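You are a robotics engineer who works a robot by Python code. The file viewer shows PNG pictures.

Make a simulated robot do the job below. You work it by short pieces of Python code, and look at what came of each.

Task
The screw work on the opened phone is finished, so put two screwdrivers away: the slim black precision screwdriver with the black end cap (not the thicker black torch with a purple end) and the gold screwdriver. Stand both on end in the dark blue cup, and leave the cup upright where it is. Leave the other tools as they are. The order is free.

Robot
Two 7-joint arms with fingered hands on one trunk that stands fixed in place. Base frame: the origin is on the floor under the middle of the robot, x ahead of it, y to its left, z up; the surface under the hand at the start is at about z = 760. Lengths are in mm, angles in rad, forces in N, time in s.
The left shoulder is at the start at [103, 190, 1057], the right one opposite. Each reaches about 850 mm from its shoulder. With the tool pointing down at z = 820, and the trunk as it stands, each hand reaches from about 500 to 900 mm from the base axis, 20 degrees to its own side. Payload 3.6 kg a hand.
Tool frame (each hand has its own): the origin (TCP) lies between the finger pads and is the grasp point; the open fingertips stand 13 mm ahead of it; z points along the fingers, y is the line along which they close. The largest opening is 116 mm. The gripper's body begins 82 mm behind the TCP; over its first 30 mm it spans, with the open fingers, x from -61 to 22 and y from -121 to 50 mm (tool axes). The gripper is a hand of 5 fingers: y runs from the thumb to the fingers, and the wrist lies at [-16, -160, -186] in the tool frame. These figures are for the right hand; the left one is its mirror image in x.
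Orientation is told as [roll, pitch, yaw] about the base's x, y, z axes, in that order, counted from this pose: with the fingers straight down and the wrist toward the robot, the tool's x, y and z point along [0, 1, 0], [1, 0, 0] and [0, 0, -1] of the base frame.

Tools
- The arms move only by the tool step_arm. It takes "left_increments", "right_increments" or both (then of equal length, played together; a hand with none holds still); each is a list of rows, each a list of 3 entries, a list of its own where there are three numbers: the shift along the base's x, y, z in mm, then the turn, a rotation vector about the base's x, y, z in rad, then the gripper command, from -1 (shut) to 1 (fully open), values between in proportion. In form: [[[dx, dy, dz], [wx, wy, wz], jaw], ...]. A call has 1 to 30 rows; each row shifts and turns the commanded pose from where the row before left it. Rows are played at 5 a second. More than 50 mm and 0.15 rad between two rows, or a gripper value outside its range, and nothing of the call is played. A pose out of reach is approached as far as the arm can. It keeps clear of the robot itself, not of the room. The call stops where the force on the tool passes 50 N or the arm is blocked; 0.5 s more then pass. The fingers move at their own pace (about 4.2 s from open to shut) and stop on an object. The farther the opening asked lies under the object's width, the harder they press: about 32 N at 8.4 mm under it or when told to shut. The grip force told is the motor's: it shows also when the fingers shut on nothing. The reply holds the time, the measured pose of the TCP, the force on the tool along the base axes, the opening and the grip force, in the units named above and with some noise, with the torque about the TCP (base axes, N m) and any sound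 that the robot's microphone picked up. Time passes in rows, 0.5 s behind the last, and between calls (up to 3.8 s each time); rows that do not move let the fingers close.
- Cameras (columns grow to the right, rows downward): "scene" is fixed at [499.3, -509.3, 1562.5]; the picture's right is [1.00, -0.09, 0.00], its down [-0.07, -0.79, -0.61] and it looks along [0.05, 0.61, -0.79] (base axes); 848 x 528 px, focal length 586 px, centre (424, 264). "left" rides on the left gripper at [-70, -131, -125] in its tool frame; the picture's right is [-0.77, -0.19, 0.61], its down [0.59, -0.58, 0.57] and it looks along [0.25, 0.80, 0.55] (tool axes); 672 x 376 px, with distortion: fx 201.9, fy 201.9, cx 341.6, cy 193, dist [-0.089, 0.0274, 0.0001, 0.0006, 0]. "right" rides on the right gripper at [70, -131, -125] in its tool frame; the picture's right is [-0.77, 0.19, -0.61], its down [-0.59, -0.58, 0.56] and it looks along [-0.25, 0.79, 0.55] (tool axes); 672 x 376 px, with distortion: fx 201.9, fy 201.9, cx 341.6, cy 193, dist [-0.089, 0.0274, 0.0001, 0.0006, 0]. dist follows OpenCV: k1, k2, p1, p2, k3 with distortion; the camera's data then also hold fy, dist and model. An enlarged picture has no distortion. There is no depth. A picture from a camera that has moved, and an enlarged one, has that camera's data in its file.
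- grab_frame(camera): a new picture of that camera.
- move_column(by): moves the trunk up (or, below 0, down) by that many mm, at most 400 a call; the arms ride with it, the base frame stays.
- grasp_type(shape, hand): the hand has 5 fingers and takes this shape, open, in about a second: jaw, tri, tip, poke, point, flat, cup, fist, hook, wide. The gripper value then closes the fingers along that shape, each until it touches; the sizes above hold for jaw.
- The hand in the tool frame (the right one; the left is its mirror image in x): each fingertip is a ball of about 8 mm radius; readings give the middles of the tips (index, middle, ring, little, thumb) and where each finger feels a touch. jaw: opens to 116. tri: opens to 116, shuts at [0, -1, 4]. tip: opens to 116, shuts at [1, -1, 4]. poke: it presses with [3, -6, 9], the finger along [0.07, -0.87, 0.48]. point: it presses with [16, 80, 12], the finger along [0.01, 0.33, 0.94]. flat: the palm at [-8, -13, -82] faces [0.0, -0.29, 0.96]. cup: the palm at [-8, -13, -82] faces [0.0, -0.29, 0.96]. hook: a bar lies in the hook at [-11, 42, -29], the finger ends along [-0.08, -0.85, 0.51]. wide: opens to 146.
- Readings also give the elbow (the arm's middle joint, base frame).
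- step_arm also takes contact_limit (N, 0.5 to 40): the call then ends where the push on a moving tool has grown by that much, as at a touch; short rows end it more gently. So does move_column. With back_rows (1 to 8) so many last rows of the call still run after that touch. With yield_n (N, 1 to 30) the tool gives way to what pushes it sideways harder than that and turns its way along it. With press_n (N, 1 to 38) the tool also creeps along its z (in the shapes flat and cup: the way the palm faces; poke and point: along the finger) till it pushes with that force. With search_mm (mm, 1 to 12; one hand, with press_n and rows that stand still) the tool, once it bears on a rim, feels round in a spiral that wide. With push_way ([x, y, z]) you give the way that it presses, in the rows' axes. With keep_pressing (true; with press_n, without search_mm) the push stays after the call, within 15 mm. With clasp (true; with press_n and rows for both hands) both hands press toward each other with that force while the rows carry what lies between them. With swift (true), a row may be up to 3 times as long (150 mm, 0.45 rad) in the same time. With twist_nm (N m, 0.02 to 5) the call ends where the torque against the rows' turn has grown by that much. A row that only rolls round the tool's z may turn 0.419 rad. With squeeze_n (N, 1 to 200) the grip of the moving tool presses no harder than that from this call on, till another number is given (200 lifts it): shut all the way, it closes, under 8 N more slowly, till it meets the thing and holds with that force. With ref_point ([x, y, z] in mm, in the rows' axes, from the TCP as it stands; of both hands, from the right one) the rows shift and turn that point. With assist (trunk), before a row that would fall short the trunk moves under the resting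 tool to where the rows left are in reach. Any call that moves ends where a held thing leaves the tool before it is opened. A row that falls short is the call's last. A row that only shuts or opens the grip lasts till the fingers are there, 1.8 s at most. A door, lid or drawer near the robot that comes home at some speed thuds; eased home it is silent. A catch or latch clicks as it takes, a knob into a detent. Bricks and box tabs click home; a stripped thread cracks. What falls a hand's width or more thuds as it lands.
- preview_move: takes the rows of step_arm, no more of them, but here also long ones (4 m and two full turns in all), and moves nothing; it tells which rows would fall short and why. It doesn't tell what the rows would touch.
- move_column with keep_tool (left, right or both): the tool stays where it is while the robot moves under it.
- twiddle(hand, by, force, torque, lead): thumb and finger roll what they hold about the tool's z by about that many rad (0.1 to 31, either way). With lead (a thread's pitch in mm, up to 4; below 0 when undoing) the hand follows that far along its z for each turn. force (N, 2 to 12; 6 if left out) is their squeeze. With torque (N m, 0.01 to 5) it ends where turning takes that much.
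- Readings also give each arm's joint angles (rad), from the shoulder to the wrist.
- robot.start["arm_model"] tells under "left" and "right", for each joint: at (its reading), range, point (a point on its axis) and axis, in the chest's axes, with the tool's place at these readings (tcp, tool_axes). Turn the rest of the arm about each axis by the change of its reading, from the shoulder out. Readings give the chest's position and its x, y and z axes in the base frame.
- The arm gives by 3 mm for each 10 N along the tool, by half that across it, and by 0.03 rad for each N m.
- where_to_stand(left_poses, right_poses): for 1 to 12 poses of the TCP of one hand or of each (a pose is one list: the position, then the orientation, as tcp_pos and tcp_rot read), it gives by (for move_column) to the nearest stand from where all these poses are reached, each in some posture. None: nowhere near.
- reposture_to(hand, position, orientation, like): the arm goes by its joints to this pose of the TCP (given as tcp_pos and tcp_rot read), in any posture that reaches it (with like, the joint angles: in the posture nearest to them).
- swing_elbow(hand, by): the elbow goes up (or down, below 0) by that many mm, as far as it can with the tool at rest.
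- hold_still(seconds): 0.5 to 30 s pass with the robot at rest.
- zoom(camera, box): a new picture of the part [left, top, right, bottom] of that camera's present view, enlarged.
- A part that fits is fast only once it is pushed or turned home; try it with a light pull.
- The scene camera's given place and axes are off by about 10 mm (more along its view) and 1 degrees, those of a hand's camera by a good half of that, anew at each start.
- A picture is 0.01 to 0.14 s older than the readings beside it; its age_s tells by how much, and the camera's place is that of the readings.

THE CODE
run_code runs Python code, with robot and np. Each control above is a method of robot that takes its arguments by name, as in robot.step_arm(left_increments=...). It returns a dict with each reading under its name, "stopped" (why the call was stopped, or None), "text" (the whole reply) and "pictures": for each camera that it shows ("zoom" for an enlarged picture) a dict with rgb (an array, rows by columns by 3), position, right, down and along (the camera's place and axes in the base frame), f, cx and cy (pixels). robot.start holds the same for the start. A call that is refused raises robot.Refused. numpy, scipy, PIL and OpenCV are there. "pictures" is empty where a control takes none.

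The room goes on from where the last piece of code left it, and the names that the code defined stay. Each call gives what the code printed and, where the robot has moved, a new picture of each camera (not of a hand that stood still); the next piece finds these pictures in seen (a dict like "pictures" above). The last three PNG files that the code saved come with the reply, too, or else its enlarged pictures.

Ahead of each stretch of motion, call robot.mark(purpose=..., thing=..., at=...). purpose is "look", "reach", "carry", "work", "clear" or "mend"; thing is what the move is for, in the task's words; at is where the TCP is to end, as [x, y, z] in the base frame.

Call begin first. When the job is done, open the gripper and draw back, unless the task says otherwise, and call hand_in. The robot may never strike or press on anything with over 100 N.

Request:
begin()

```text
The code runs in /workdir/runs/start0.
time_s: 0.0
left_tcp_pos: [514.0, 260.4, 1055.2]
left_tcp_rot: [0.001, -0.001, 0.0]
left_wrist_force: [0.7, 1.0, 1.4]
left_torque: [0.01, 0.03, -0.01]
left_grip_width: 115.9
left_gripper_force: 0.1
left_shape: jaw
left_fingertips: [[-9.0, 65.8, 4.8], [10.3, 66.3, 5.0], [27.9, 65.7, 0.1], [43.6, 65.9, -20.3], [-0.6, -67.3, 3.8]]
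left_joint angles: [1.04, 1.127, 0.169, 2.206, 1.127, -2.004, 0.731]
left_elbow: [291.0, 438.6, 1008.6]
right_tcp_pos: [506.6, -277.5, 1039.4]
right_tcp_rot: [-0.001, 0.001, 0.001]
right_wrist_force: [0.5, -0.7, 0.3]
right_torque: [0.03, -0.02, -0.01]
right_grip_width: 116.0
right_gripper_force: 0.1
right_shape: jaw
right_fingertips: [[9.7, 66.3, 4.5], [-9.9, 66.0, 5.0], [-28.3, 66.1, -0.2], [-44.1, 65.6, -19.7], [-0.6, -66.8, 4.2]]
right_joint angles: [0.778, 1.538, 0.145, 2.227, 1.342, -1.559, 0.836]
right_elbow: [194.6, -487.0, 1075.6]
trunk travel left (down, up): [-248.0, 514.0]
chest position: [65.2, 0.0, 1055.0]
chest axes: [[0.9765, -0.0002, -0.2154], [0.0002, 1.0, 0.0], [0.2154, -0.0001, 0.9765]]
at 0 s; pictures: scene, right, left
```

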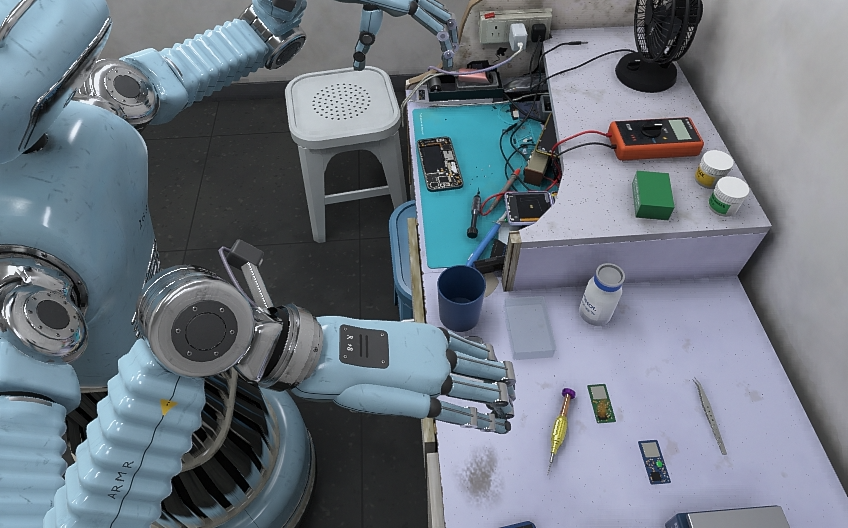

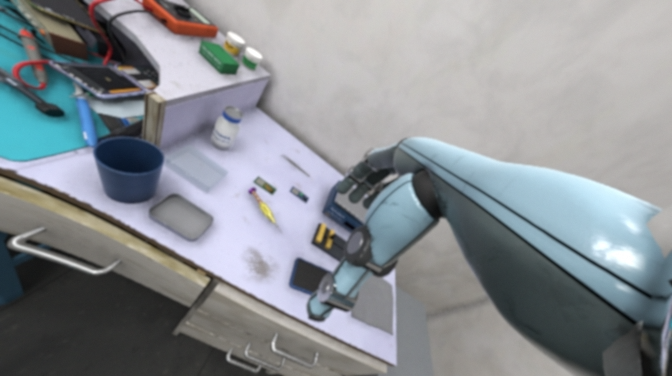

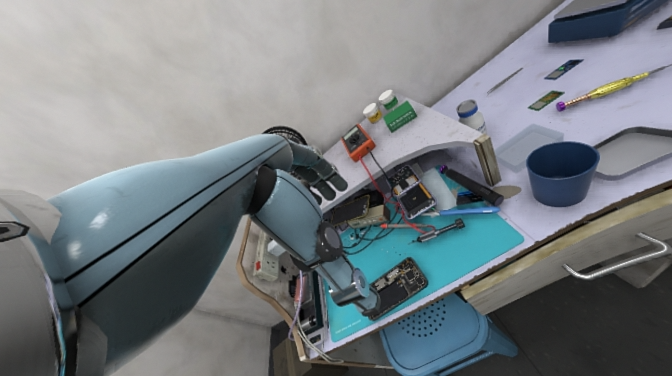

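```python
from PIL import Image
import json
print(robot.start.keys())
for k,v in robot.start['pictures'].items():
    print(k,{a:(b if a!='rgb' else b.shape) for a,b in v.items()})
print(robot.start['arm_model'])
def z(cam,box,name):
    r=robot.zoom(camera=cam,box=box)
    p=r['pictures']['zoom']
    Image.fromarray(p['rgb']).save(name)
    return p
z1=z('scene',[400,90,600,290],'z1.png')
z2=z('scene',[440,170,540,270],'z2.png')
z3=z('left',[390,150,530,270],'z3.png')
print({a:(b if a!='rgb' else b.shape) for a,b in z3.items()})
```

```text
dict_keys(['stopped', 'text', 'time_s', 'left_tcp_pos', 'left_tcp_rot', 'left_wrist_force', 'left_torque', 'left_grip_width', 'left_gripper_force', 'left_shape', 'left_fingertips', 'left_joint angles', 'left_elbow', 'right_tcp_pos', 'right_tcp_rot', 'right_wrist_force', 'right_torque', 'right_grip_width', 'right_gripper_force', 'right_shape', 'right_fingertips', 'right_joint angles', 'right_elbow', 'trunk travel left (down, up)', 'chest position', 'chest axes', 'pictures', 'arm_model'])
scene {'position': array([ 499.3, -509.3, 1562.5]), 'right': array([ 0.996, -0.089,  0.   ]), 'down': array([-0.0705, -0.7895, -0.6097]), 'along': array([ 0.0543,  0.6073, -0.7926]), 'f': 586.2, 'cx': 424.0, 'cy': 264.0, 'age_s': 0.043, 'rgb': (528, 848, 3)}
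right {'position': array([ 374.8, -207.3, 1164.3]), 'right': array([ 0.188 , -0.7687,  0.6113]), 'down': array([-0.5761, -0.5904, -0.5653]), 'along': array([ 0.7955, -0.2459, -0.5539]), 'f': 201.9, 'cx': 341.6, 'cy': 193.0, 'fy': 201.9, 'dist': array([-0.089 ,  0.0274,  0.0001,  0.0006,  0.    ]), 'model': 'radial', 'age_s': 0.044, 'rgb': (376, 672, 3)}
left {'position': array([ 382.6,  191.5, 1179.5]), 'right': array([-0.1874, -0.7691, -0.611 ]), 'down': array([-0.5778,  0.5894, -0.5647]), 'along': array([ 0.7944,  0.2472, -0.5549]), 'f': 201.9, 'cx': 341.6, 'cy': 193.0, 'fy': 201.9, 'dist': array([-0.089 ,  0.0274,  0.0001,  0.0006,  0.    ]), 'model': 'radial', 'age_s': 0.041, 'rgb': (376, 672, 3)}
{'left': {'at': [1.04004, 1.12696, 0.16895, 2.20592, 1.12748, -2.00294, 0.73182], 'range': [[-1.15192, 2.96706], [-0.40143, 2.56563], [-2.56563, 2.56563], [0.03491, 2.51327], [-2.86234, 2.86234], [-2.00713, 2.00713], [-3.00197, 3.00197]], 'point': [[19.6, 124.6, 0.1], [36.9, 189.7, 9.5], [91.6, 265.0, -0.7], [230.6, 436.0, 1.7], [248.2, 396.1, 88.0], [242.1, 277.3, 243.6], [290.0, 277.3, 216.4]], 'axis': [[0.0001, -0.9554, -0.2955], [0.5059, -0.2548, 0.8241], [-0.584, -0.8043, 0.1098], [0.7109, -0.572, -0.4092], [0.0311, 0.6068, -0.7943], [-0.3297, -0.744, -0.5812], [-0.8698, 0.0001, 0.4934]], 'slides': [False, False, False, False, False, False, False], 'tcp': [438.6, 261.1, 96.1], 'tool_axes': [[0.0001, 1.0, -0.0001], [0.9765, -0.0001, 0.2154], [0.2154, -0.0001, -0.9765]]}, 'right': {'at': [0.77807, 1.53781, 0.14556, 2.22791, 1.34251, -1.55788, 0.83671], 'range': [[-1.15192, 2.96706], [-0.40143, 2.56563], [-2.56563, 2.56563], [0.03491, 2.51327], [-2.86234, 2.86234], [-2.00713, 2.00713], [-3.00197, 3.00197]], 'point': [[19.6, -124.5, 0.1], [33.7, -190.9, 5.6], [55.2, -281.8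, 10.9], [123.0, -488.5, 45.9], [170.6, -439.1, 114.0], [237.5, -293.6, 226.7], [285.3, -293.6, 199.5]], 'axis': [[-0.0001, -0.9553, 0.2956], [-0.712, -0.2075, -0.6709], [0.2294, -0.9717, 0.057], [-0.7599, -0.1422, 0.6343], [0.3414, 0.743, 0.5756], [0.3669, -0.6692, 0.6462], [0.8697, 0.0002, -0.4936]], 'slides': [False, False, False, False, False, False, False], 'tcp': [433.9, -277.4, 79.1], 'tool_axes': [[-0.0006, 1.0, -0.0007], [0.9766, 0.0008, 0.2151], [0.2151, -0.0005, -0.9766]]}}
{'position': array([ 382.6,  191.5, 1179.5]), 'right': array([-0.1874, -0.7691, -0.611 ]), 'down': array([-0.5778,  0.5894, -0.5647]), 'along': array([ 0.7944,  0.2472, -0.5549]), 'f': 594.7, 'cx': -32.4, 'cy': 134.9, 'age_s': 0.041, 'rgb': (378, 672, 3)}
at 0 s; pictures: z1.png, z2.png, z3.png
```

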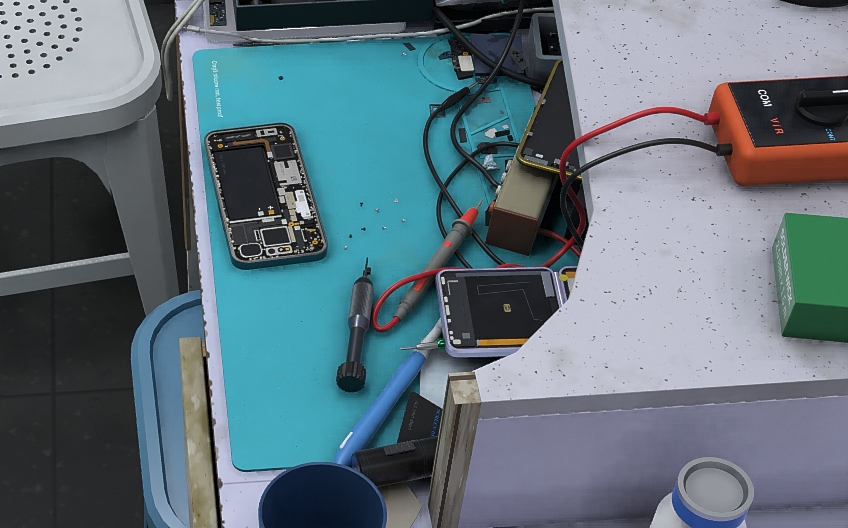

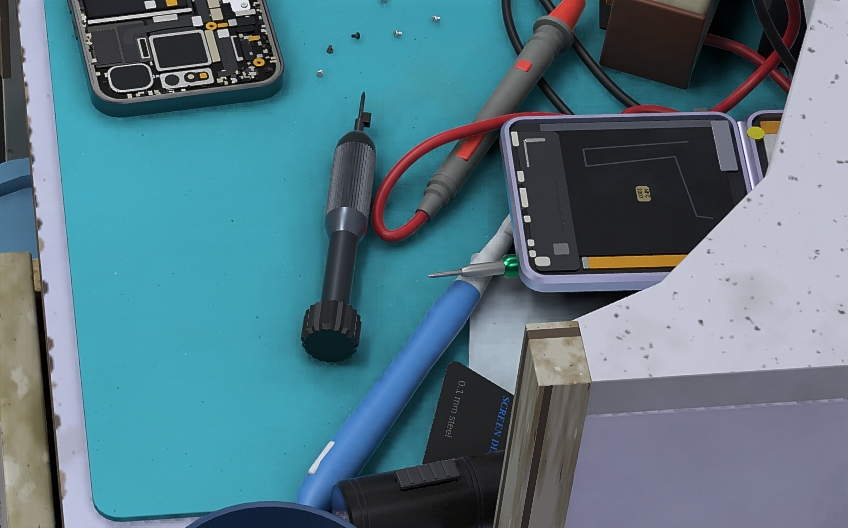

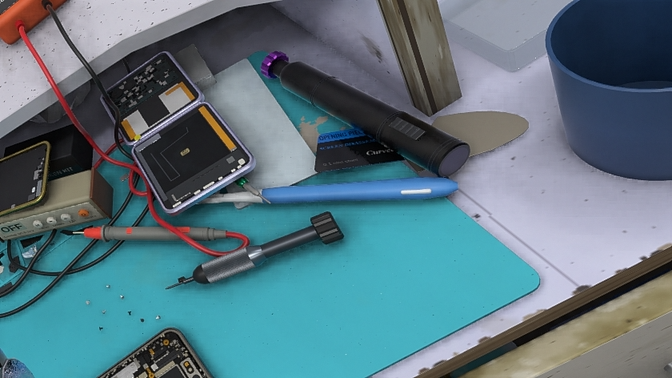

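```python
z4=z('scene',[410,245,530,345],'z4.png')
z5=z('scene',[510,380,630,480],'z5.png')
z6=z('left',[500,40,672,220],'z6.png')
for p in (z2,z4,z5,z6): print({a:(b if a!='rgb' else b.shape) for a,b in p.items()})
```

```text
{'position': array([ 499.3, -509.3, 1562.5]), 'right': array([ 0.996, -0.089,  0.   ]), 'down': array([-0.0705, -0.7895, -0.6097]), 'along': array([ 0.0543,  0.6073, -0.7926]), 'f': 3094.9, 'cx': 75.5, 'cy': 496.3, 'age_s': 0.043, 'rgb': (528, 848, 3)}
{'position': array([ 499.3, -509.3, 1562.5]), 'right': array([ 0.996, -0.089,  0.   ]), 'down': array([-0.0705, -0.7895, -0.6097]), 'along': array([ 0.0543,  0.6073, -0.7926]), 'f': 3094.9, 'cx': 181.1, 'cy': 100.3, 'age_s': 0.043, 'rgb': (528, 848, 3)}
{'position': array([ 499.3, -509.3, 1562.5]), 'right': array([ 0.996, -0.089,  0.   ]), 'down': array([-0.0705, -0.7895, -0.6097]), 'along': array([ 0.0543,  0.6073, -0.7926]), 'f': 3094.9, 'cx': -346.9, 'cy': -612.5, 'age_s': 0.043, 'rgb': (528, 848, 3)}
{'position': array([ 382.6,  191.5, 1179.5]), 'right': array([-0.1874, -0.7691, -0.611 ]), 'down': array([-0.5778,  0.5894, -0.5647]), 'along': array([ 0.7944,  0.2472, -0.5549]), 'f': 393.9, 'cx': -157.9, 'cy': 320.9, 'age_s': 0.041, 'rgb': (378, 672, 3)}
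at 0 s; pictures: z4.png, z5.png, z6.png
```

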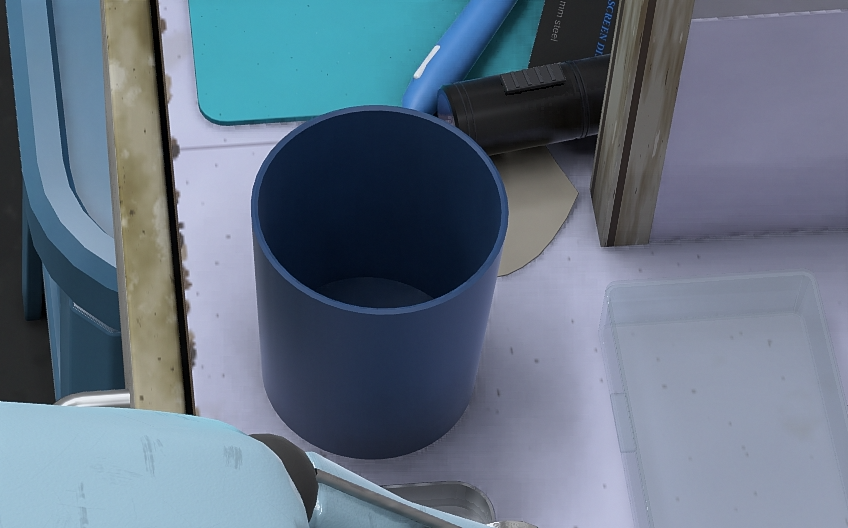

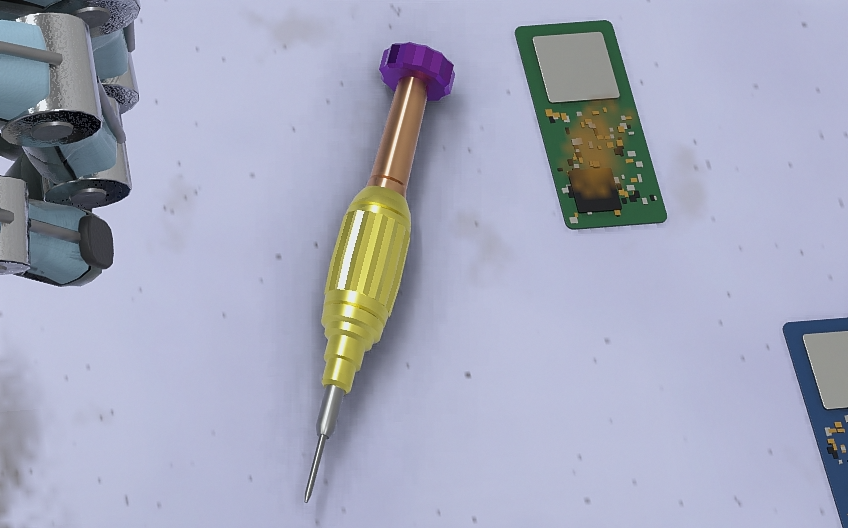

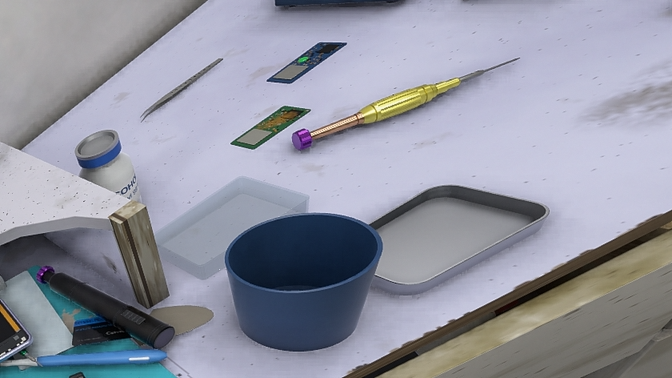

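```python
z7=z('right',[0,50,180,215],'z7.png')
z8=z('right',[200,160,340,250],'z8.png')
z9=z('left',[405,205,485,255],'z9.png')
for p in (z7,z8,z9): print({a:(b if a!='rgb' else b.shape) for a,b in p.items()})
```

```text
{'position': array([ 374.8, -207.3, 1164.3]), 'right': array([ 0.188 , -0.7687,  0.6113]), 'down': array([-0.5761, -0.5904, -0.5653]), 'along': array([ 0.7955, -0.2459, -0.5539]), 'f': 429.3, 'cx': 888.7, 'cy': 327.2, 'age_s': 0.044, 'rgb': (378, 672, 3)}
{'position': array([ 374.8, -207.3, 1164.3]), 'right': array([ 0.188 , -0.7687,  0.6113]), 'down': array([-0.5761, -0.5904, -0.5653]), 'along': array([ 0.7955, -0.2459, -0.5539]), 'f': 808.8, 'cx': 636.6, 'cy': 138.0, 'age_s': 0.044, 'rgb': (378, 672, 3)}
{'position': array([ 382.6,  191.5, 1179.5]), 'right': array([-0.1874, -0.7691, -0.611 ]), 'down': array([-0.5778,  0.5894, -0.5647]), 'along': array([ 0.7944,  0.2472, -0.5549]), 'f': 1443.8, 'cx': -429.9, 'cy': -86.7, 'age_s': 0.041, 'rgb': (378, 672, 3)}
at 0 s; pictures: z7.png, z8.png, z9.png
```

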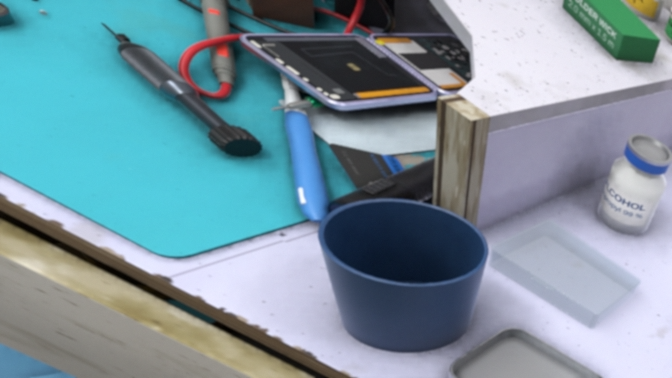

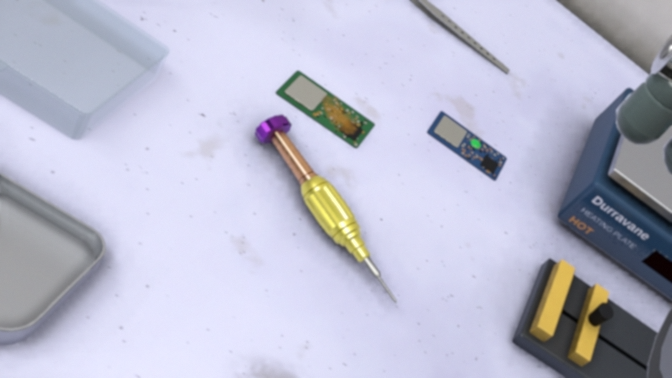

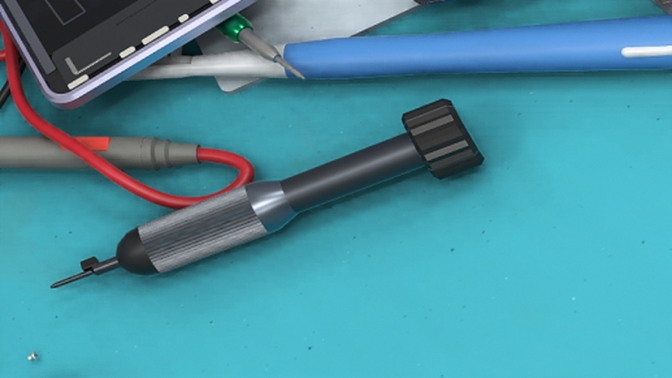

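```python
from scipy.spatial.transform import Rotation as Rot
from scipy.optimize import least_squares
np.set_printoptions(precision=3,suppress=True,linewidth=160)
def ray(p,u,v):
    d=p['along']+p['right']*(u-p['cx'])/p['f']+p['down']*(v-p['cy'])/p['f']
    return np.array(p['position'],float),d/np.linalg.norm(d)
def onz(p,u,v,zz):
    o,d=ray(p,u,v); return o+d*(zz-o[2])/d[2]
def tri(obs):
    A=np.zeros((3,3));b=np.zeros(3);R=[]
    for p,u,v in obs:
        o,d=ray(p,u,v);M=np.eye(3)-np.outer(d,d);A+=M;b+=M@o;R.append((o,M))
    x=np.linalg.solve(A,b)
    return x,[round(float(np.linalg.norm(M@(x-o))),1) for o,M in R]
def proj(p,X):
    d=np.array(X,float)-p['position']
    return np.array([p['cx']+p['f']*(d@p['right'])/(d@p['along']),p['cy']+p['f']*(d@p['down'])/(d@p['along'])])
F={
'gtip':[(z5,307,501),(z6,519,58),(z8,397,304)],
'gcap':[(z5,417,70),(z6,302,140),(z8,273,129)],
'gneck':[(z5,387,190),(z6,360,119),(z8,309,180)],
'btip':[(z2,363,92),(z9,51,287),(z7,102,24)],
'bcap':[(z2,331,331),(z9,443,139),(z7,234,141)],
'greentip':[(z2,428,275),(z9,304,78),(z7,277,106)],
'pcb1':[(z5,516,27),(z8,276,93),(z6,253,149)],
'pcb2':[(z5,610,21),(z8,298,70),(z6,231,143)],
'pcb3':[(z5,667,220),(z8,375,125),(z6,285,106)],
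'pcb4':[(z5,568,229),(z8,356,148),(z6,311,110)],
}
for k,o in F.items(): print(k,*tri(o), tri(o[1:])[0])
```

```text
gtip [ 667.863 -276.503  780.073] [16.1, 10.5, 11.3] [ 649.291 -268.418  793.077]
gcap [ 722.632 -164.621  780.001] [16.1, 11.1, 12.3] [ 701.068 -159.306  793.796]
gneck [ 705.856 -198.054  780.155] [16.8, 11.7, 11.8] [ 684.644 -191.794  793.945]
btip [650.967 264.419 774.92 ] [20.3, 10.4, 17.6] [626.875 252.38  794.824]
bcap [622.955 149.408 781.057] [20.3, 10.3, 16.2] [602.753 144.234 796.703]
greentip [659.579 166.503 786.864] [18.3, 11.0, 14.4] [638.212 160.579 803.096]
pcb1 [ 756.302 -150.35   770.945] [15.6, 12.9, 10.8] [ 733.339 -145.237  785.333]
pcb2 [ 782.442 -150.815  771.57 ] [15.6, 13.2, 11.4] [ 757.064 -144.957  787.183]
pcb3 [ 781.783 -209.09   771.566] [15.5, 12.7, 11.5] [ 756.574 -201.135  787.091]
pcb4 [ 755.324 -208.608  771.429] [15.1, 12.6, 11.0] [ 731.726 -200.754  786.872]
at 0 s; pictures: none, as the robot has not moved
```

```python
from PIL import ImageDraw
R0=np.array([[0,1,0],[1,0,0],[0,0,-1.]]).T
def toolR(rot): return Rot.from_euler('xyz',rot).as_matrix()@R0
S=robot.start
def tipsW(S,h):
    return np.array(S[h+'_tcp_pos'])+np.array(S[h+'_fingertips'])@toolR(S[h+'_tcp_rot']).T
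def draw(p,pts,name,r=8,col=(255,0,0)):
    im=Image.fromarray(p['rgb']).copy();d=ImageDraw.Draw(im)
    for X in pts:
        u,v=proj(p,X);rr=r*p['f']/((np.array(X)-p['position'])@p['along'])
        d.ellipse([u-rr,v-rr,u+rr,v+rr],outline=col)
    im.save(name)
za=z('scene',[335,0,475,88],'za.png');draw(za,tipsW(S,'left'),'za.png')
zb=z('scene',[400,330,560,445],'zb.png');draw(zb,tipsW(S,'right'),'zb.png')
zc=z('left',[290,140,420,330],'zc.png');draw(zc,tipsW(S,'left'),'zc.png')
print(tipsW(S,'left'),tipsW(S,'right'))
```

```text
[[ 579.805  251.405 1050.457]
 [ 580.305  270.705 1050.277]
 [ 579.7    288.3   1055.194]
 [ 579.88   303.98  1075.609]
 [ 446.704  259.804 1051.332]] [[ 572.886 -267.738 1034.824]
 [ 572.605 -287.339 1034.344]
 [ 572.728 -305.734 1039.562]
 [ 572.264 -321.515 1059.078]
 [ 439.796 -278.171 1035.267]]
at 0 s; pictures: za.png, zb.png, zc.png
```

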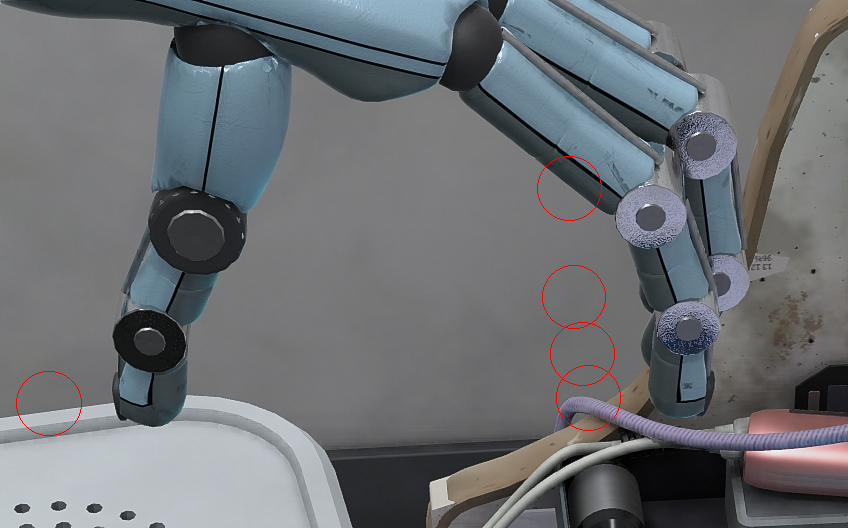

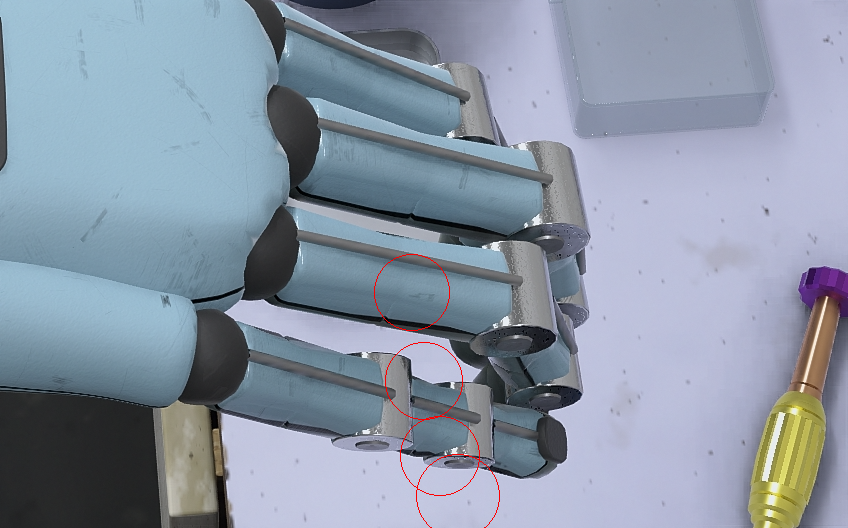

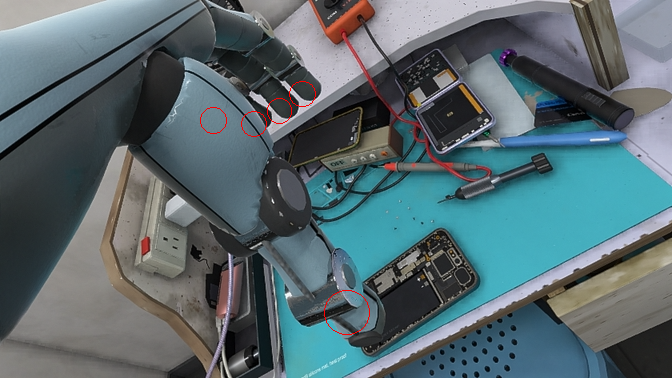

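```python
import cv2
def grabz(cam,box):
    return robot.zoom(camera=cam,box=box)['pictures']['zoom']
tiles={'scene':[],'left':[],'right':[]}
for x0 in (400,600):
    for y0 in (0,100,200,300,395):
        tiles['scene'].append(grabz('scene',[x0,y0,x0+212,y0+132]))
for b in ([320,230,488,325],[320,160,488,255],[420,160,588,255],[440,100,608,195],[500,100,668,195],[500,30,668,125],[320,90,488,185]):
    tiles['left'].append(grabz('left',b))
for b in ([0,20,150,105],[0,80,150,165],[80,100,248,195],[100,170,268,265],[200,140,368,235],[200,215,368,310],[130,10,298,105]):
    tiles['right'].append(grabz('right',b))
def ortho(ts,zz,xr=(520,1000),yr=(-420,480),s=1.5):
    xs=np.arange(xr[1],xr[0],-1/s);ys=np.arange(yr[1],yr[0],-1/s)
    X,Y=np.meshgrid(xs,ys,indexing='ij');P=np.stack([X,Y,np.full_like(X,zz)],-1)
    out=np.zeros(X.shape+(3,),np.uint8);best=np.zeros(X.shape)
    for p in ts:
        d=P-p['position'];w=d@p['along']
        u=p['cx']+p['f']*(d@p['right'])/w;v=p['cy']+p['f']*(d@p['down'])/w
        H,W=p['rgb'].shape[:2]
        im=cv2.remap(p['rgb'],u.astype(np.float32),v.astype(np.float32),cv2.INTER_LINEAR)
        m=(u>1)&(u<W-2)&(v>1)&(v<H-2)&(w>0)&(p['f']>best)&(im.sum(-1)>0)
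        out[m]=im[m];best[m]=p['f']
    return out
O={k:ortho(t,765) for k,t in tiles.items()}
for k in O: Image.fromarray(O[k]).save('o_%s.png'%k)
```

```text
at 0 s; pictures: o_scene.png, o_left.png, o_right.png
```

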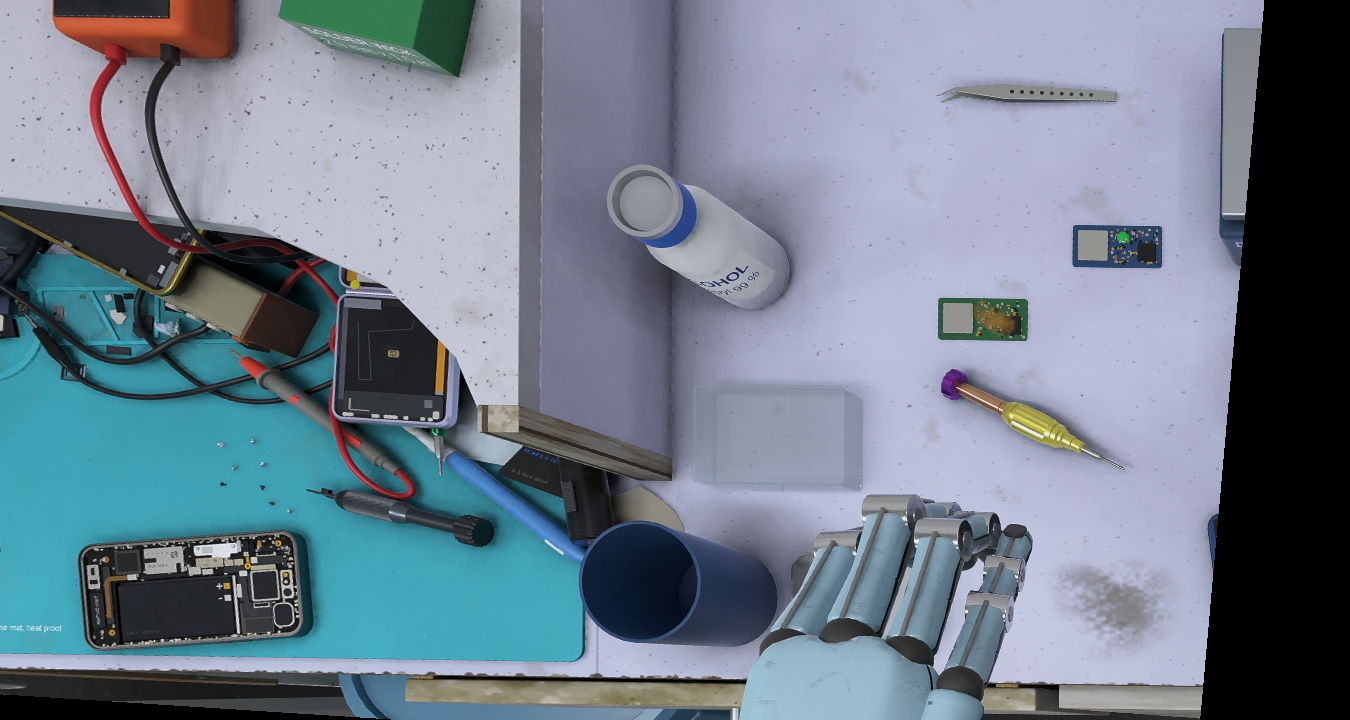

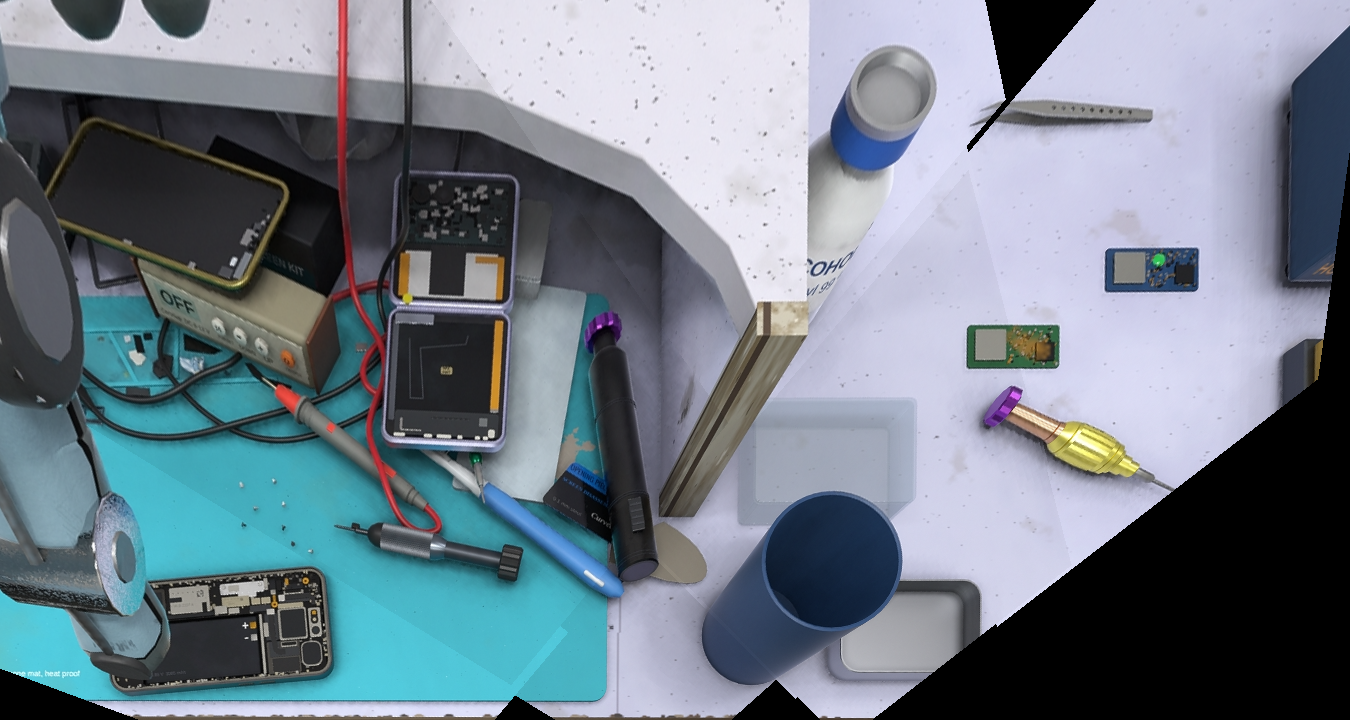

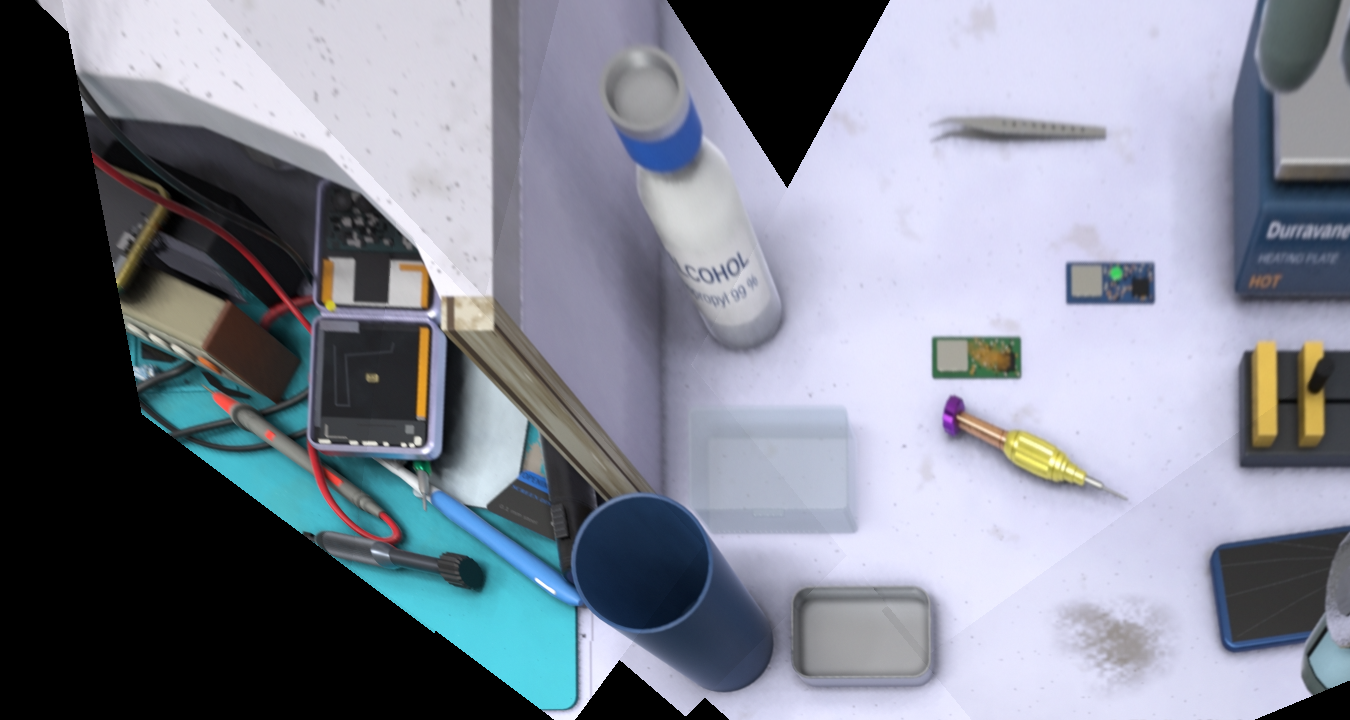

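```python
def oray(cam,c,r):
    p=S['pictures'][cam];X=np.array([1000-r/1.5,480-c/1.5,765.]);d=X-p['position'];return d/np.linalg.norm(d)
C={'shield':[(958,318),(991,345),(952,355)],'pcbTR':[(1027,299),(1059,325),(1020,338)],'bshield':[(1093,245),(1130,268),(1086,281)],
'led':[(1123,237),(1159,260),(1116,273)],'twz':[(1116,97),(1152,115),(1106,133)],'bottle':[(643,200),(892,87),(641,86)],'nfc':[(393,353),(446,370),(372,378)],
'ydot':[(355,285),(408,298),(330,305)],'postFR':[(519,432),(808,335),(493,330)],'postBL':[(479,405),(757,302),(443,297)],'probe':[(293,399),(331,427),(270,435)],
'pen':[(555,547),(594,579),(545,587)],'cup':[(641,581),(832,561),(642,562)],'mat':[(583,661),(607,700),(577,711)],'s1':[(220,444),(241,484),None],'s2':[(290,511),(310,550),None],'txt':[(61,628),(80,673),None],
'stain':[(1114,600),None,(1113,640)]}
cams=['scene','left','right']
obs=[]
for k,v in C.items():
    for c,uv in zip(cams,v):
        if uv: obs.append((k,c,oray(c,*uv),0.003 if k=='stain' else 0.001))
def camof(p): return cams[int(np.argmin([np.linalg.norm(p['position']-S['pictures'][c]['position']) for c in cams]))]
for k,o in F.items():
    for p,u,v in o: obs.append((k,camof(p),ray(p,u,v)[1],0.0015))
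names=sorted({o[0] for o in obs})
TL=tipsW(S,'left');TR=tipsW(S,'right')
zd=z('right',[280,150,420,330],'zd.png');draw(zd,TR,'zd.png')
ctrl=[(TL[4],'scene',ray(za,152,394)[1],0.003),(TL[0],'scene',ray(za,680,386)[1],0.003),(TR[3],'scene',ray(zb,525,440)[1],0.008),
(TL[0],'left',ray(zc,305,88)[1],0.012),(TL[1],'left',ray(zc,281,105)[1],0.012),(TL[4],'left',ray(zc,358,316)[1],0.025)]
def res(x,show=False):
    cp={c:(S['pictures'][c]['position']+x[6*i:6*i+3],Rot.from_rotvec(x[6*i+3:6*i+6]).as_matrix()) for i,c in enumerate(cams)}
    P={n:x[18+3*i:21+3*i] for i,n in enumerate(names)}
    r=[]
    for k,c,d,s in obs+ctrl:
        X=P[k] if isinstance(k,str) else k
        e=X-cp[c][0];e=e/np.linalg.norm(e);r+=list((e-cp[c][1]@d)/s)
        if show and np.linalg.norm(r[-3:])>1.5: print(k,c,np.linalg.norm(r[-3:]))
    for i,c in enumerate(cams):
        sp,sr=(8,0.012) if c=='scene' else (4,0.007)
        r+=list(x[6*i:6*i+3]/sp)+list(x[6*i+3:6*i+6]/sr)
    zt=x[-1]
    for n,h,s in (('stain',0,1),('pcbTR',1.5,1),('pcb1',1.5,1),('pcb4',1.5,1),('twz',2,1.5),('mat',2,1.5),('txt',2,1.5),('s1',3,1.5),('s2',3,1.5)):
        r.append((P[n][2]-zt-h)/s)
    r.append((zt-760)/8)
    return np.array(r)
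x0=np.r_[np.zeros(18),np.tile([700,0,780.],len(names)),760]
sol=least_squares(res,x0);x=sol.x;res(x,True)
cov=np.linalg.inv(sol.jac.T@sol.jac);sd=np.sqrt(np.diag(cov))
print(sol.cost,x[:18].reshape(3,6),x[-1],sd[-1])
for i,n in enumerate(names): print(n,x[18+3*i:21+3*i],sd[18+3*i:21+3*i])
```

```text
mat right 1.7704932950940928
greentip left 2.1564947336559013
greentip right 3.0908569986934147
24.5057363180815 [[-9.45  -7.997  6.239 -0.003  0.011  0.013]
 [ 2.874  2.382 -1.949  0.008  0.005  0.006]
 [ 4.189 -2.158 -2.714 -0.01  -0.003 -0.009]] 763.8143404179765 3.122513743033732
bcap [617.238 148.875 776.275] [2.292 1.921 3.055]
bottle [796.122 -26.254 869.379] [2.865 2.037 2.6  ]
bshield [ 814.666 -254.047  767.027] [3.633 2.835 3.367]
btip [644.21  262.995 771.538] [2.54  2.353 3.33 ]
cup [577.083 -12.069 848.533] [2.003 1.747 2.468]
gcap [ 719.111 -165.989  773.836] [3.017 2.394 3.22 ]
gneck [ 702.526 -199.772  773.724] [3.01  2.493 3.248]
greentip [653.748 165.975 782.374] [2.438 1.989 3.077]
gtip [ 665.312 -279.453  772.573] [3.038 2.793 3.359]
led [ 820.79  -273.928  766.202] [3.718 2.933 3.408]
mat [532.631  83.309 766.112] [2.013 1.766 2.902]
nfc [729.706 190.759 788.808] [2.711 2.089 3.027]
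pcb1 [ 752.533 -151.511  765.082] [3.149 2.406 3.18 ]
pcb2 [ 778.604 -151.679  765.712] [3.322 2.447 3.336]
pcb3 [ 778.58  -210.349  765.183] [3.443 2.651 3.406]
pcb4 [ 752.095 -209.883  765.229] [3.244 2.612 3.204]
pcbTR [ 778.783 -209.95   765.386] [3.326 2.606 3.193]
pen [607.018  94.927 776.677] [2.182 1.792 2.878]
postBL [670.164  49.586 890.788] [2.17  1.726 2.33 ]
postFR [654.626  26.663 891.439] [2.122 1.725 2.312]
probe [701.468 263.787 780.136] [2.688 2.326 3.163]
s1 [674.493 325.39  766.968] [2.747 2.688 3.305]
s2 [631.069 279.532 766.864] [2.464 2.371 3.264]
shield [ 764.98  -164.886  767.235] [3.17  2.42  3.194]
stain [ 578.397 -269.91   763.777] [2.832 2.894 3.264]
twz [ 914.136 -268.153  766.161] [4.271 3.072 3.409]
txt [550.309 432.443 765.737] [2.352 3.457 3.465]
ydot [773.146 214.546 790.122] [2.97  2.238 3.111]
at 0 s; pictures: zd.png
```

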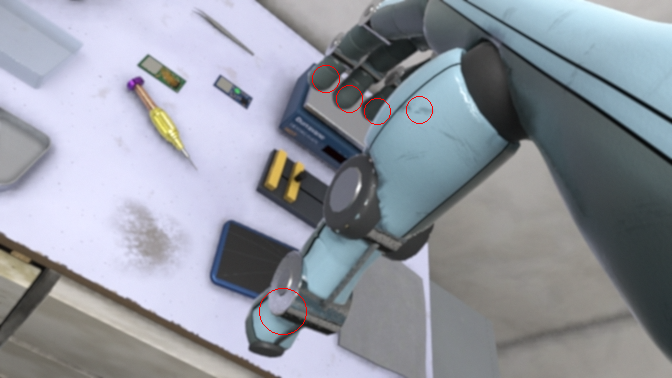

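```python
CAL={c:(x[6*i:6*i+3].copy(),Rot.from_rotvec(x[6*i+3:6*i+6]).as_matrix()) for i,c in enumerate(cams)}
def axes(p): return np.array([p['right'],p['down'],p['along']]).T
def fix(p,c):
    A0=axes(S['pictures'][c]);dp,dR=CAL[c];A=axes(p)
    T=A@np.linalg.inv(A0)
    q=dict(p);q['position']=p['position']+T@dp;B=T@dR@A0
    q['right'],q['down'],q['along']=B.T
    return q
def grid(im,xr,yr,s,step=10):
    im=Image.fromarray(im);d=ImageDraw.Draw(im,'RGBA')
    for xx in range(int(np.ceil(xr[0]/step))*step,int(xr[1])+1,step):
        r=(xr[1]-xx)*s;d.line([0,r,im.width,r],fill=(255,255,0,70));d.text((2,r),str(xx),fill=(255,0,0,255))
    for yy in range(int(np.ceil(yr[0]/step))*step,int(yr[1])+1,step):
        c=(yr[1]-yy)*s;d.line([c,0,c,im.height],fill=(255,255,0,70));d.text((c,2),str(yy),fill=(255,0,0,255))
    return im
zl=grabz('left',[395,190,507,253]);zs=grabz('scene',[420,170,561,258])
xr,yr=(570,700),(100,290)
grid(ortho([fix(zl,'left')],775,xr,yr,5),xr,yr,5).save('a.png')
grid(ortho([fix(zs,'scene')],775,xr,yr,5),xr,yr,5).save('b.png')
xr,yr=(640,780),(-300,-130)
grid(ortho([fix(z5,'scene')],773.7,xr,yr,5),xr,yr,5).save('c.png')
```

```text
at 0 s; pictures: a.png, b.png, c.png
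```

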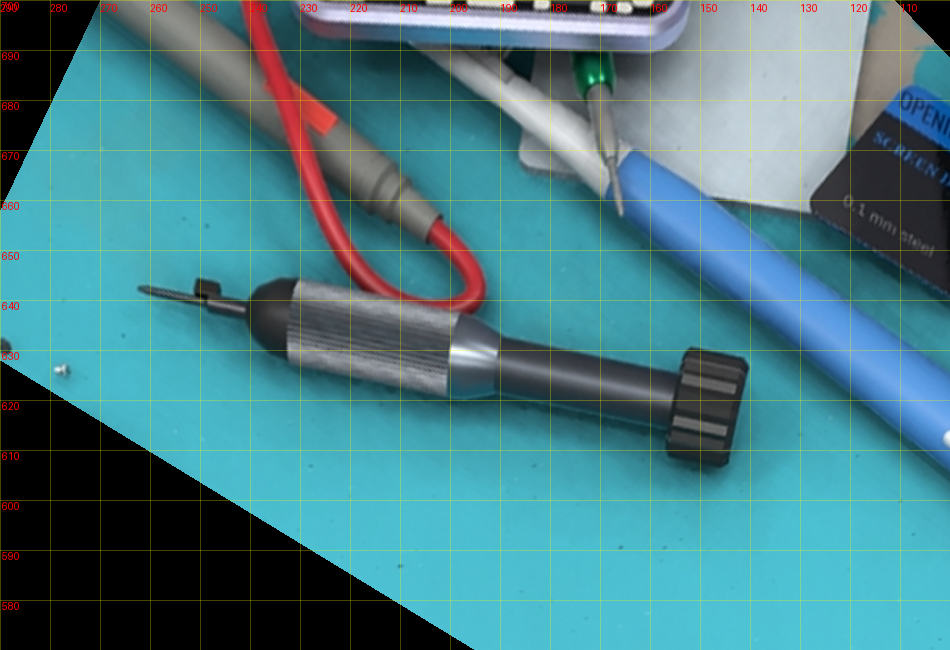

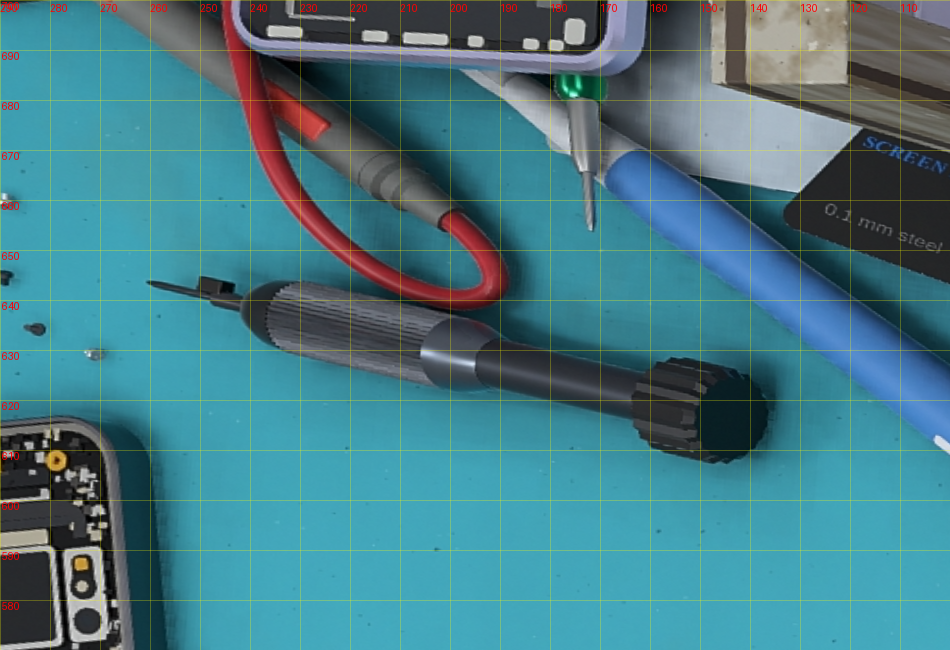

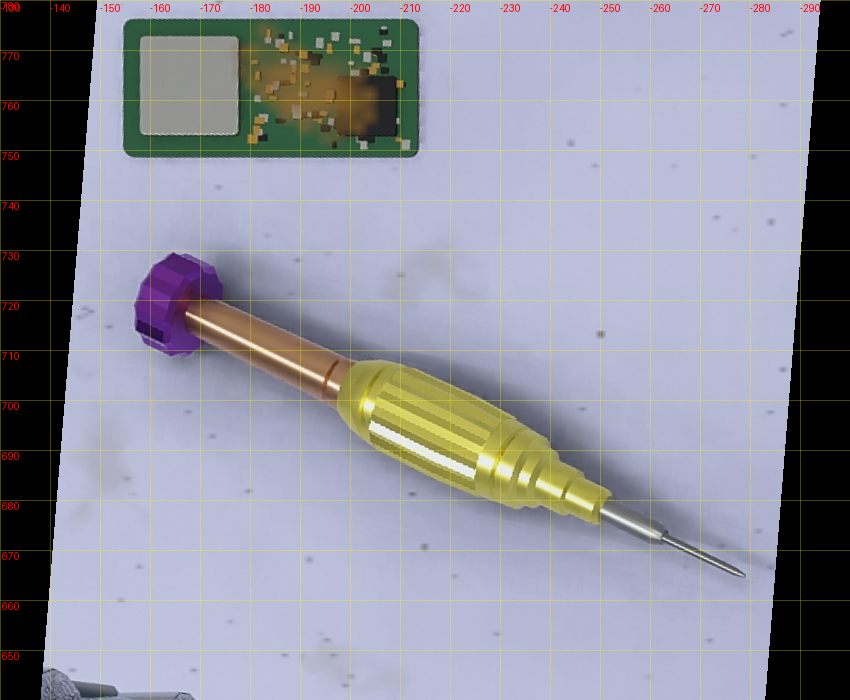

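```python
last=dict(S)
def pose(h): return np.array(last[h+'_tcp_pos'],float),toolR(last[h+'_tcp_rot'])
def jaw(w): return float(np.clip(2*w/116-1,-1,1))
def rows_from(ps,Rs,js):
    return [[list(map(float,ps[i+1]-ps[i])),list(map(float,Rot.from_matrix(Rs[i+1]@Rs[i].T).as_rotvec())),float(js[i+1])] for i in range(len(ps)-1)]
def bez(P,t):
    P=[np.array(p,float) for p in P]
    while len(P)>1: P=[a*(1-t)+b*t for a,b in zip(P[:-1],P[1:])]
    return P[0]
def ease(t): return 0.5*t+0.5*(3*t*t-2*t**3)
def path(P,Ra,Rb,n,j,r0=0,r1=1):
    w=Rot.from_matrix(Rb@Ra.T).as_rotvec();ts=np.linspace(0,1,n+1)
    ps=[bez(P,ease(t)) for t in ts];Rs=[Rot.from_rotvec(w*ease(np.clip((t-r0)/(r1-r0),0,1))).as_matrix()@Ra for t in ts]
    return rows_from(ps,Rs,[j]*(n+1))
p,R=pose('right')
Rg=toolR([0,0,-0.443]);Rc=toolR([1.5,0,-0.1])
print(robot.preview_move(right_increments=rows_from([p,np.array([709.5,-185.5,820]),np.array([709.5,-185.5,777]),np.array([700,-185.5,850]),np.array([577,-12,980.]),np.array([577,-12,875.])],[R,Rg,Rg,Rg,Rc,Rc],[0]*6))['text'])
p,R=pose('left')
Rb=toolR([0,0,-0.22]);Rc=toolR([-1.5,0,0])
print(robot.preview_move(left_increments=rows_from([p,np.array([624,175,820]),np.array([624,175,778]),np.array([620,170,850]),np.array([577,-12,980.]),np.array([577,-12,875.])],[R,Rb,Rb,Rb,Rc,Rc],[0]*6))['text'])
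robot.mark(purpose='reach',thing='gold screwdriver',at=[709.5,-185.5,777])
r=robot.grasp_type(shape='tri',hand='right');last.update(r);print(r['text'])
```

```text
every row is in reach
right fingertips at the last pose, as now bent (base frame): [[642.0, -13.0, 884.0], [642.0, -14.0, 865.0], [642.0, -20.0, 847.0], [639.0, -41.0, 832.0], [510.0, -1.0, 875.0]]
every row is in reach
left fingertips at the last pose, as now bent (base frame): [[643.0, -17.0, 883.0], [643.0, -16.0, 864.0], [643.0, -9.0, 847.0], [643.0, 12.0, 832.0], [510.0, -15.0, 874.0]]
time_s: 0.9
left_tcp_pos: [514.0, 260.6, 1055.2]
left_tcp_rot: [0.001, -0.001, 0.0]
left_wrist_force: [-0.9, 0.2, -0.5]
left_torque: [0.0, -0.01, 0.0]
left_grip_width: 115.9
left_gripper_force: 0.1
left_shape: jaw
left_fingertips: [[-9.0, 65.8, 4.8], [10.3, 66.3, 5.0], [27.9, 65.7, 0.1], [43.6, 65.9, -20.3], [-0.6, -67.3, 3.8]]
left_joint angles: [1.04, 1.127, 0.169, 2.206, 1.127, -2.004, 0.731]
left_elbow: [289.5, 435.9, 1008.0]
right_tcp_pos: [506.6, -277.4, 1039.4]
right_tcp_rot: [-0.001, 0.001, 0.001]
right_wrist_force: [0.1, -0.1, -0.6]
right_torque: [0.02, -0.01, -0.01]
right_grip_width: 106.8
right_gripper_force: 0.0
right_shape: tri
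right_fingertips: [[9.9, 66.3, 4.5], [-9.9, 66.0, 5.0], [-26.9, -25.4, -46.2], [-37.8, -27.6, -51.0], [-0.6, -66.8, 4.2]]
right_joint angles: [0.778, 1.538, 0.145, 2.229, 1.342, -1.559, 0.838]
right_elbow: [194.6, -487.0, 1075.6]
trunk travel left (down, up): [-248.0, 514.0]
chest position: [65.2, 0.0, 1055.0]
chest axes: [[0.9765, 0.0001, -0.2154], [-0.0001, 1.0, 0.0], [0.2154, 0.0, 0.9765]]
at 1 s; pictures: scene, right
```

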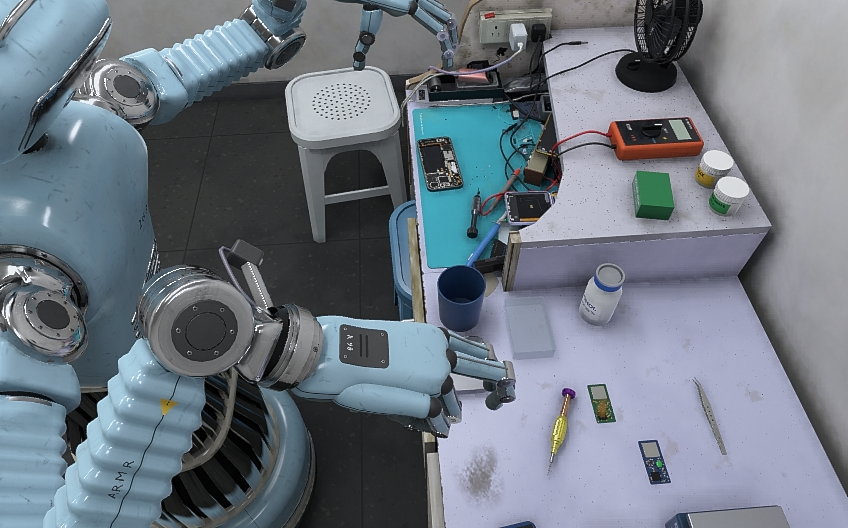

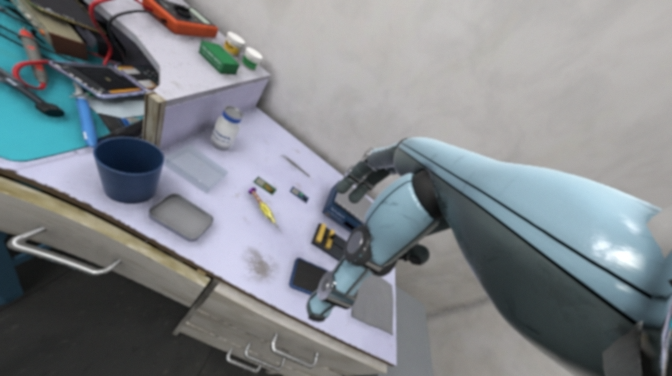

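```python
def go(h,rows,**kw):
    r=robot.step_arm(**{h+'_increments':rows},**kw);last.update(r)
    print('stopped:',r['stopped'],'t',r['time_s'])
    for l in r['text'].split('\n'):
        if not l.startswith(('left' if h=='right' else 'right','trunk','chest axes','time_s')): print(l)
    return r
p,R=pose('right')
robot.mark(purpose='reach',thing='gold screwdriver',at=[709.5,-185.5,777])
G=np.array([709.5,-185.5,812])
r=go('right',path([p,G+[-15,-8,150],G],R,Rg,17,jaw(36),0,0.85))
g1=grabz('right',[250,130,430,300]);draw(fix(g1,'right'),list(tipsW(last,'right'))+[[719.1,-166,773.8],[702.5,-199.8,773.7],[665.3,-279.5,772.6]],'a.png')
g2=grabz('scene',[490,340,650,480]);draw(fix(g2,'scene'),tipsW(last,'right'),'b.png')
g3=grabz('left',[520,40,672,135]);draw(fix(g3,'left'),tipsW(last,'right'),'c.png')
```

```text
stopped: None t 5.2
right_tcp_pos: [708.6, -184.0, 812.3]
right_tcp_rot: [0.0, 0.001, -0.445]
right_wrist_force: [-0.3, -0.6, 0.0]
right_torque: [0.0, -0.01, -0.01]
right_grip_width: 37.5
right_gripper_force: 0.0
right_shape: tri
right_fingertips: [[9.5, 24.7, 5.0], [-10.5, 24.9, 4.9], [-24.9, -26.6, -51.6], [-37.9, -29.0, -60.9], [0.8, -25.5, 4.5]]
right_joint angles: [1.19, 0.791, -0.805, 1.602, 0.403, -1.541, 1.29]
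right_elbow: [359.9, -336.2, 955.0]
right joints allow a turn about the tool's z of: [1.047, -1.571]
chest position: [65.6, -0.3, 1054.7]
at 5 s; pictures: scene, right, a.png, b.png, c.png
```

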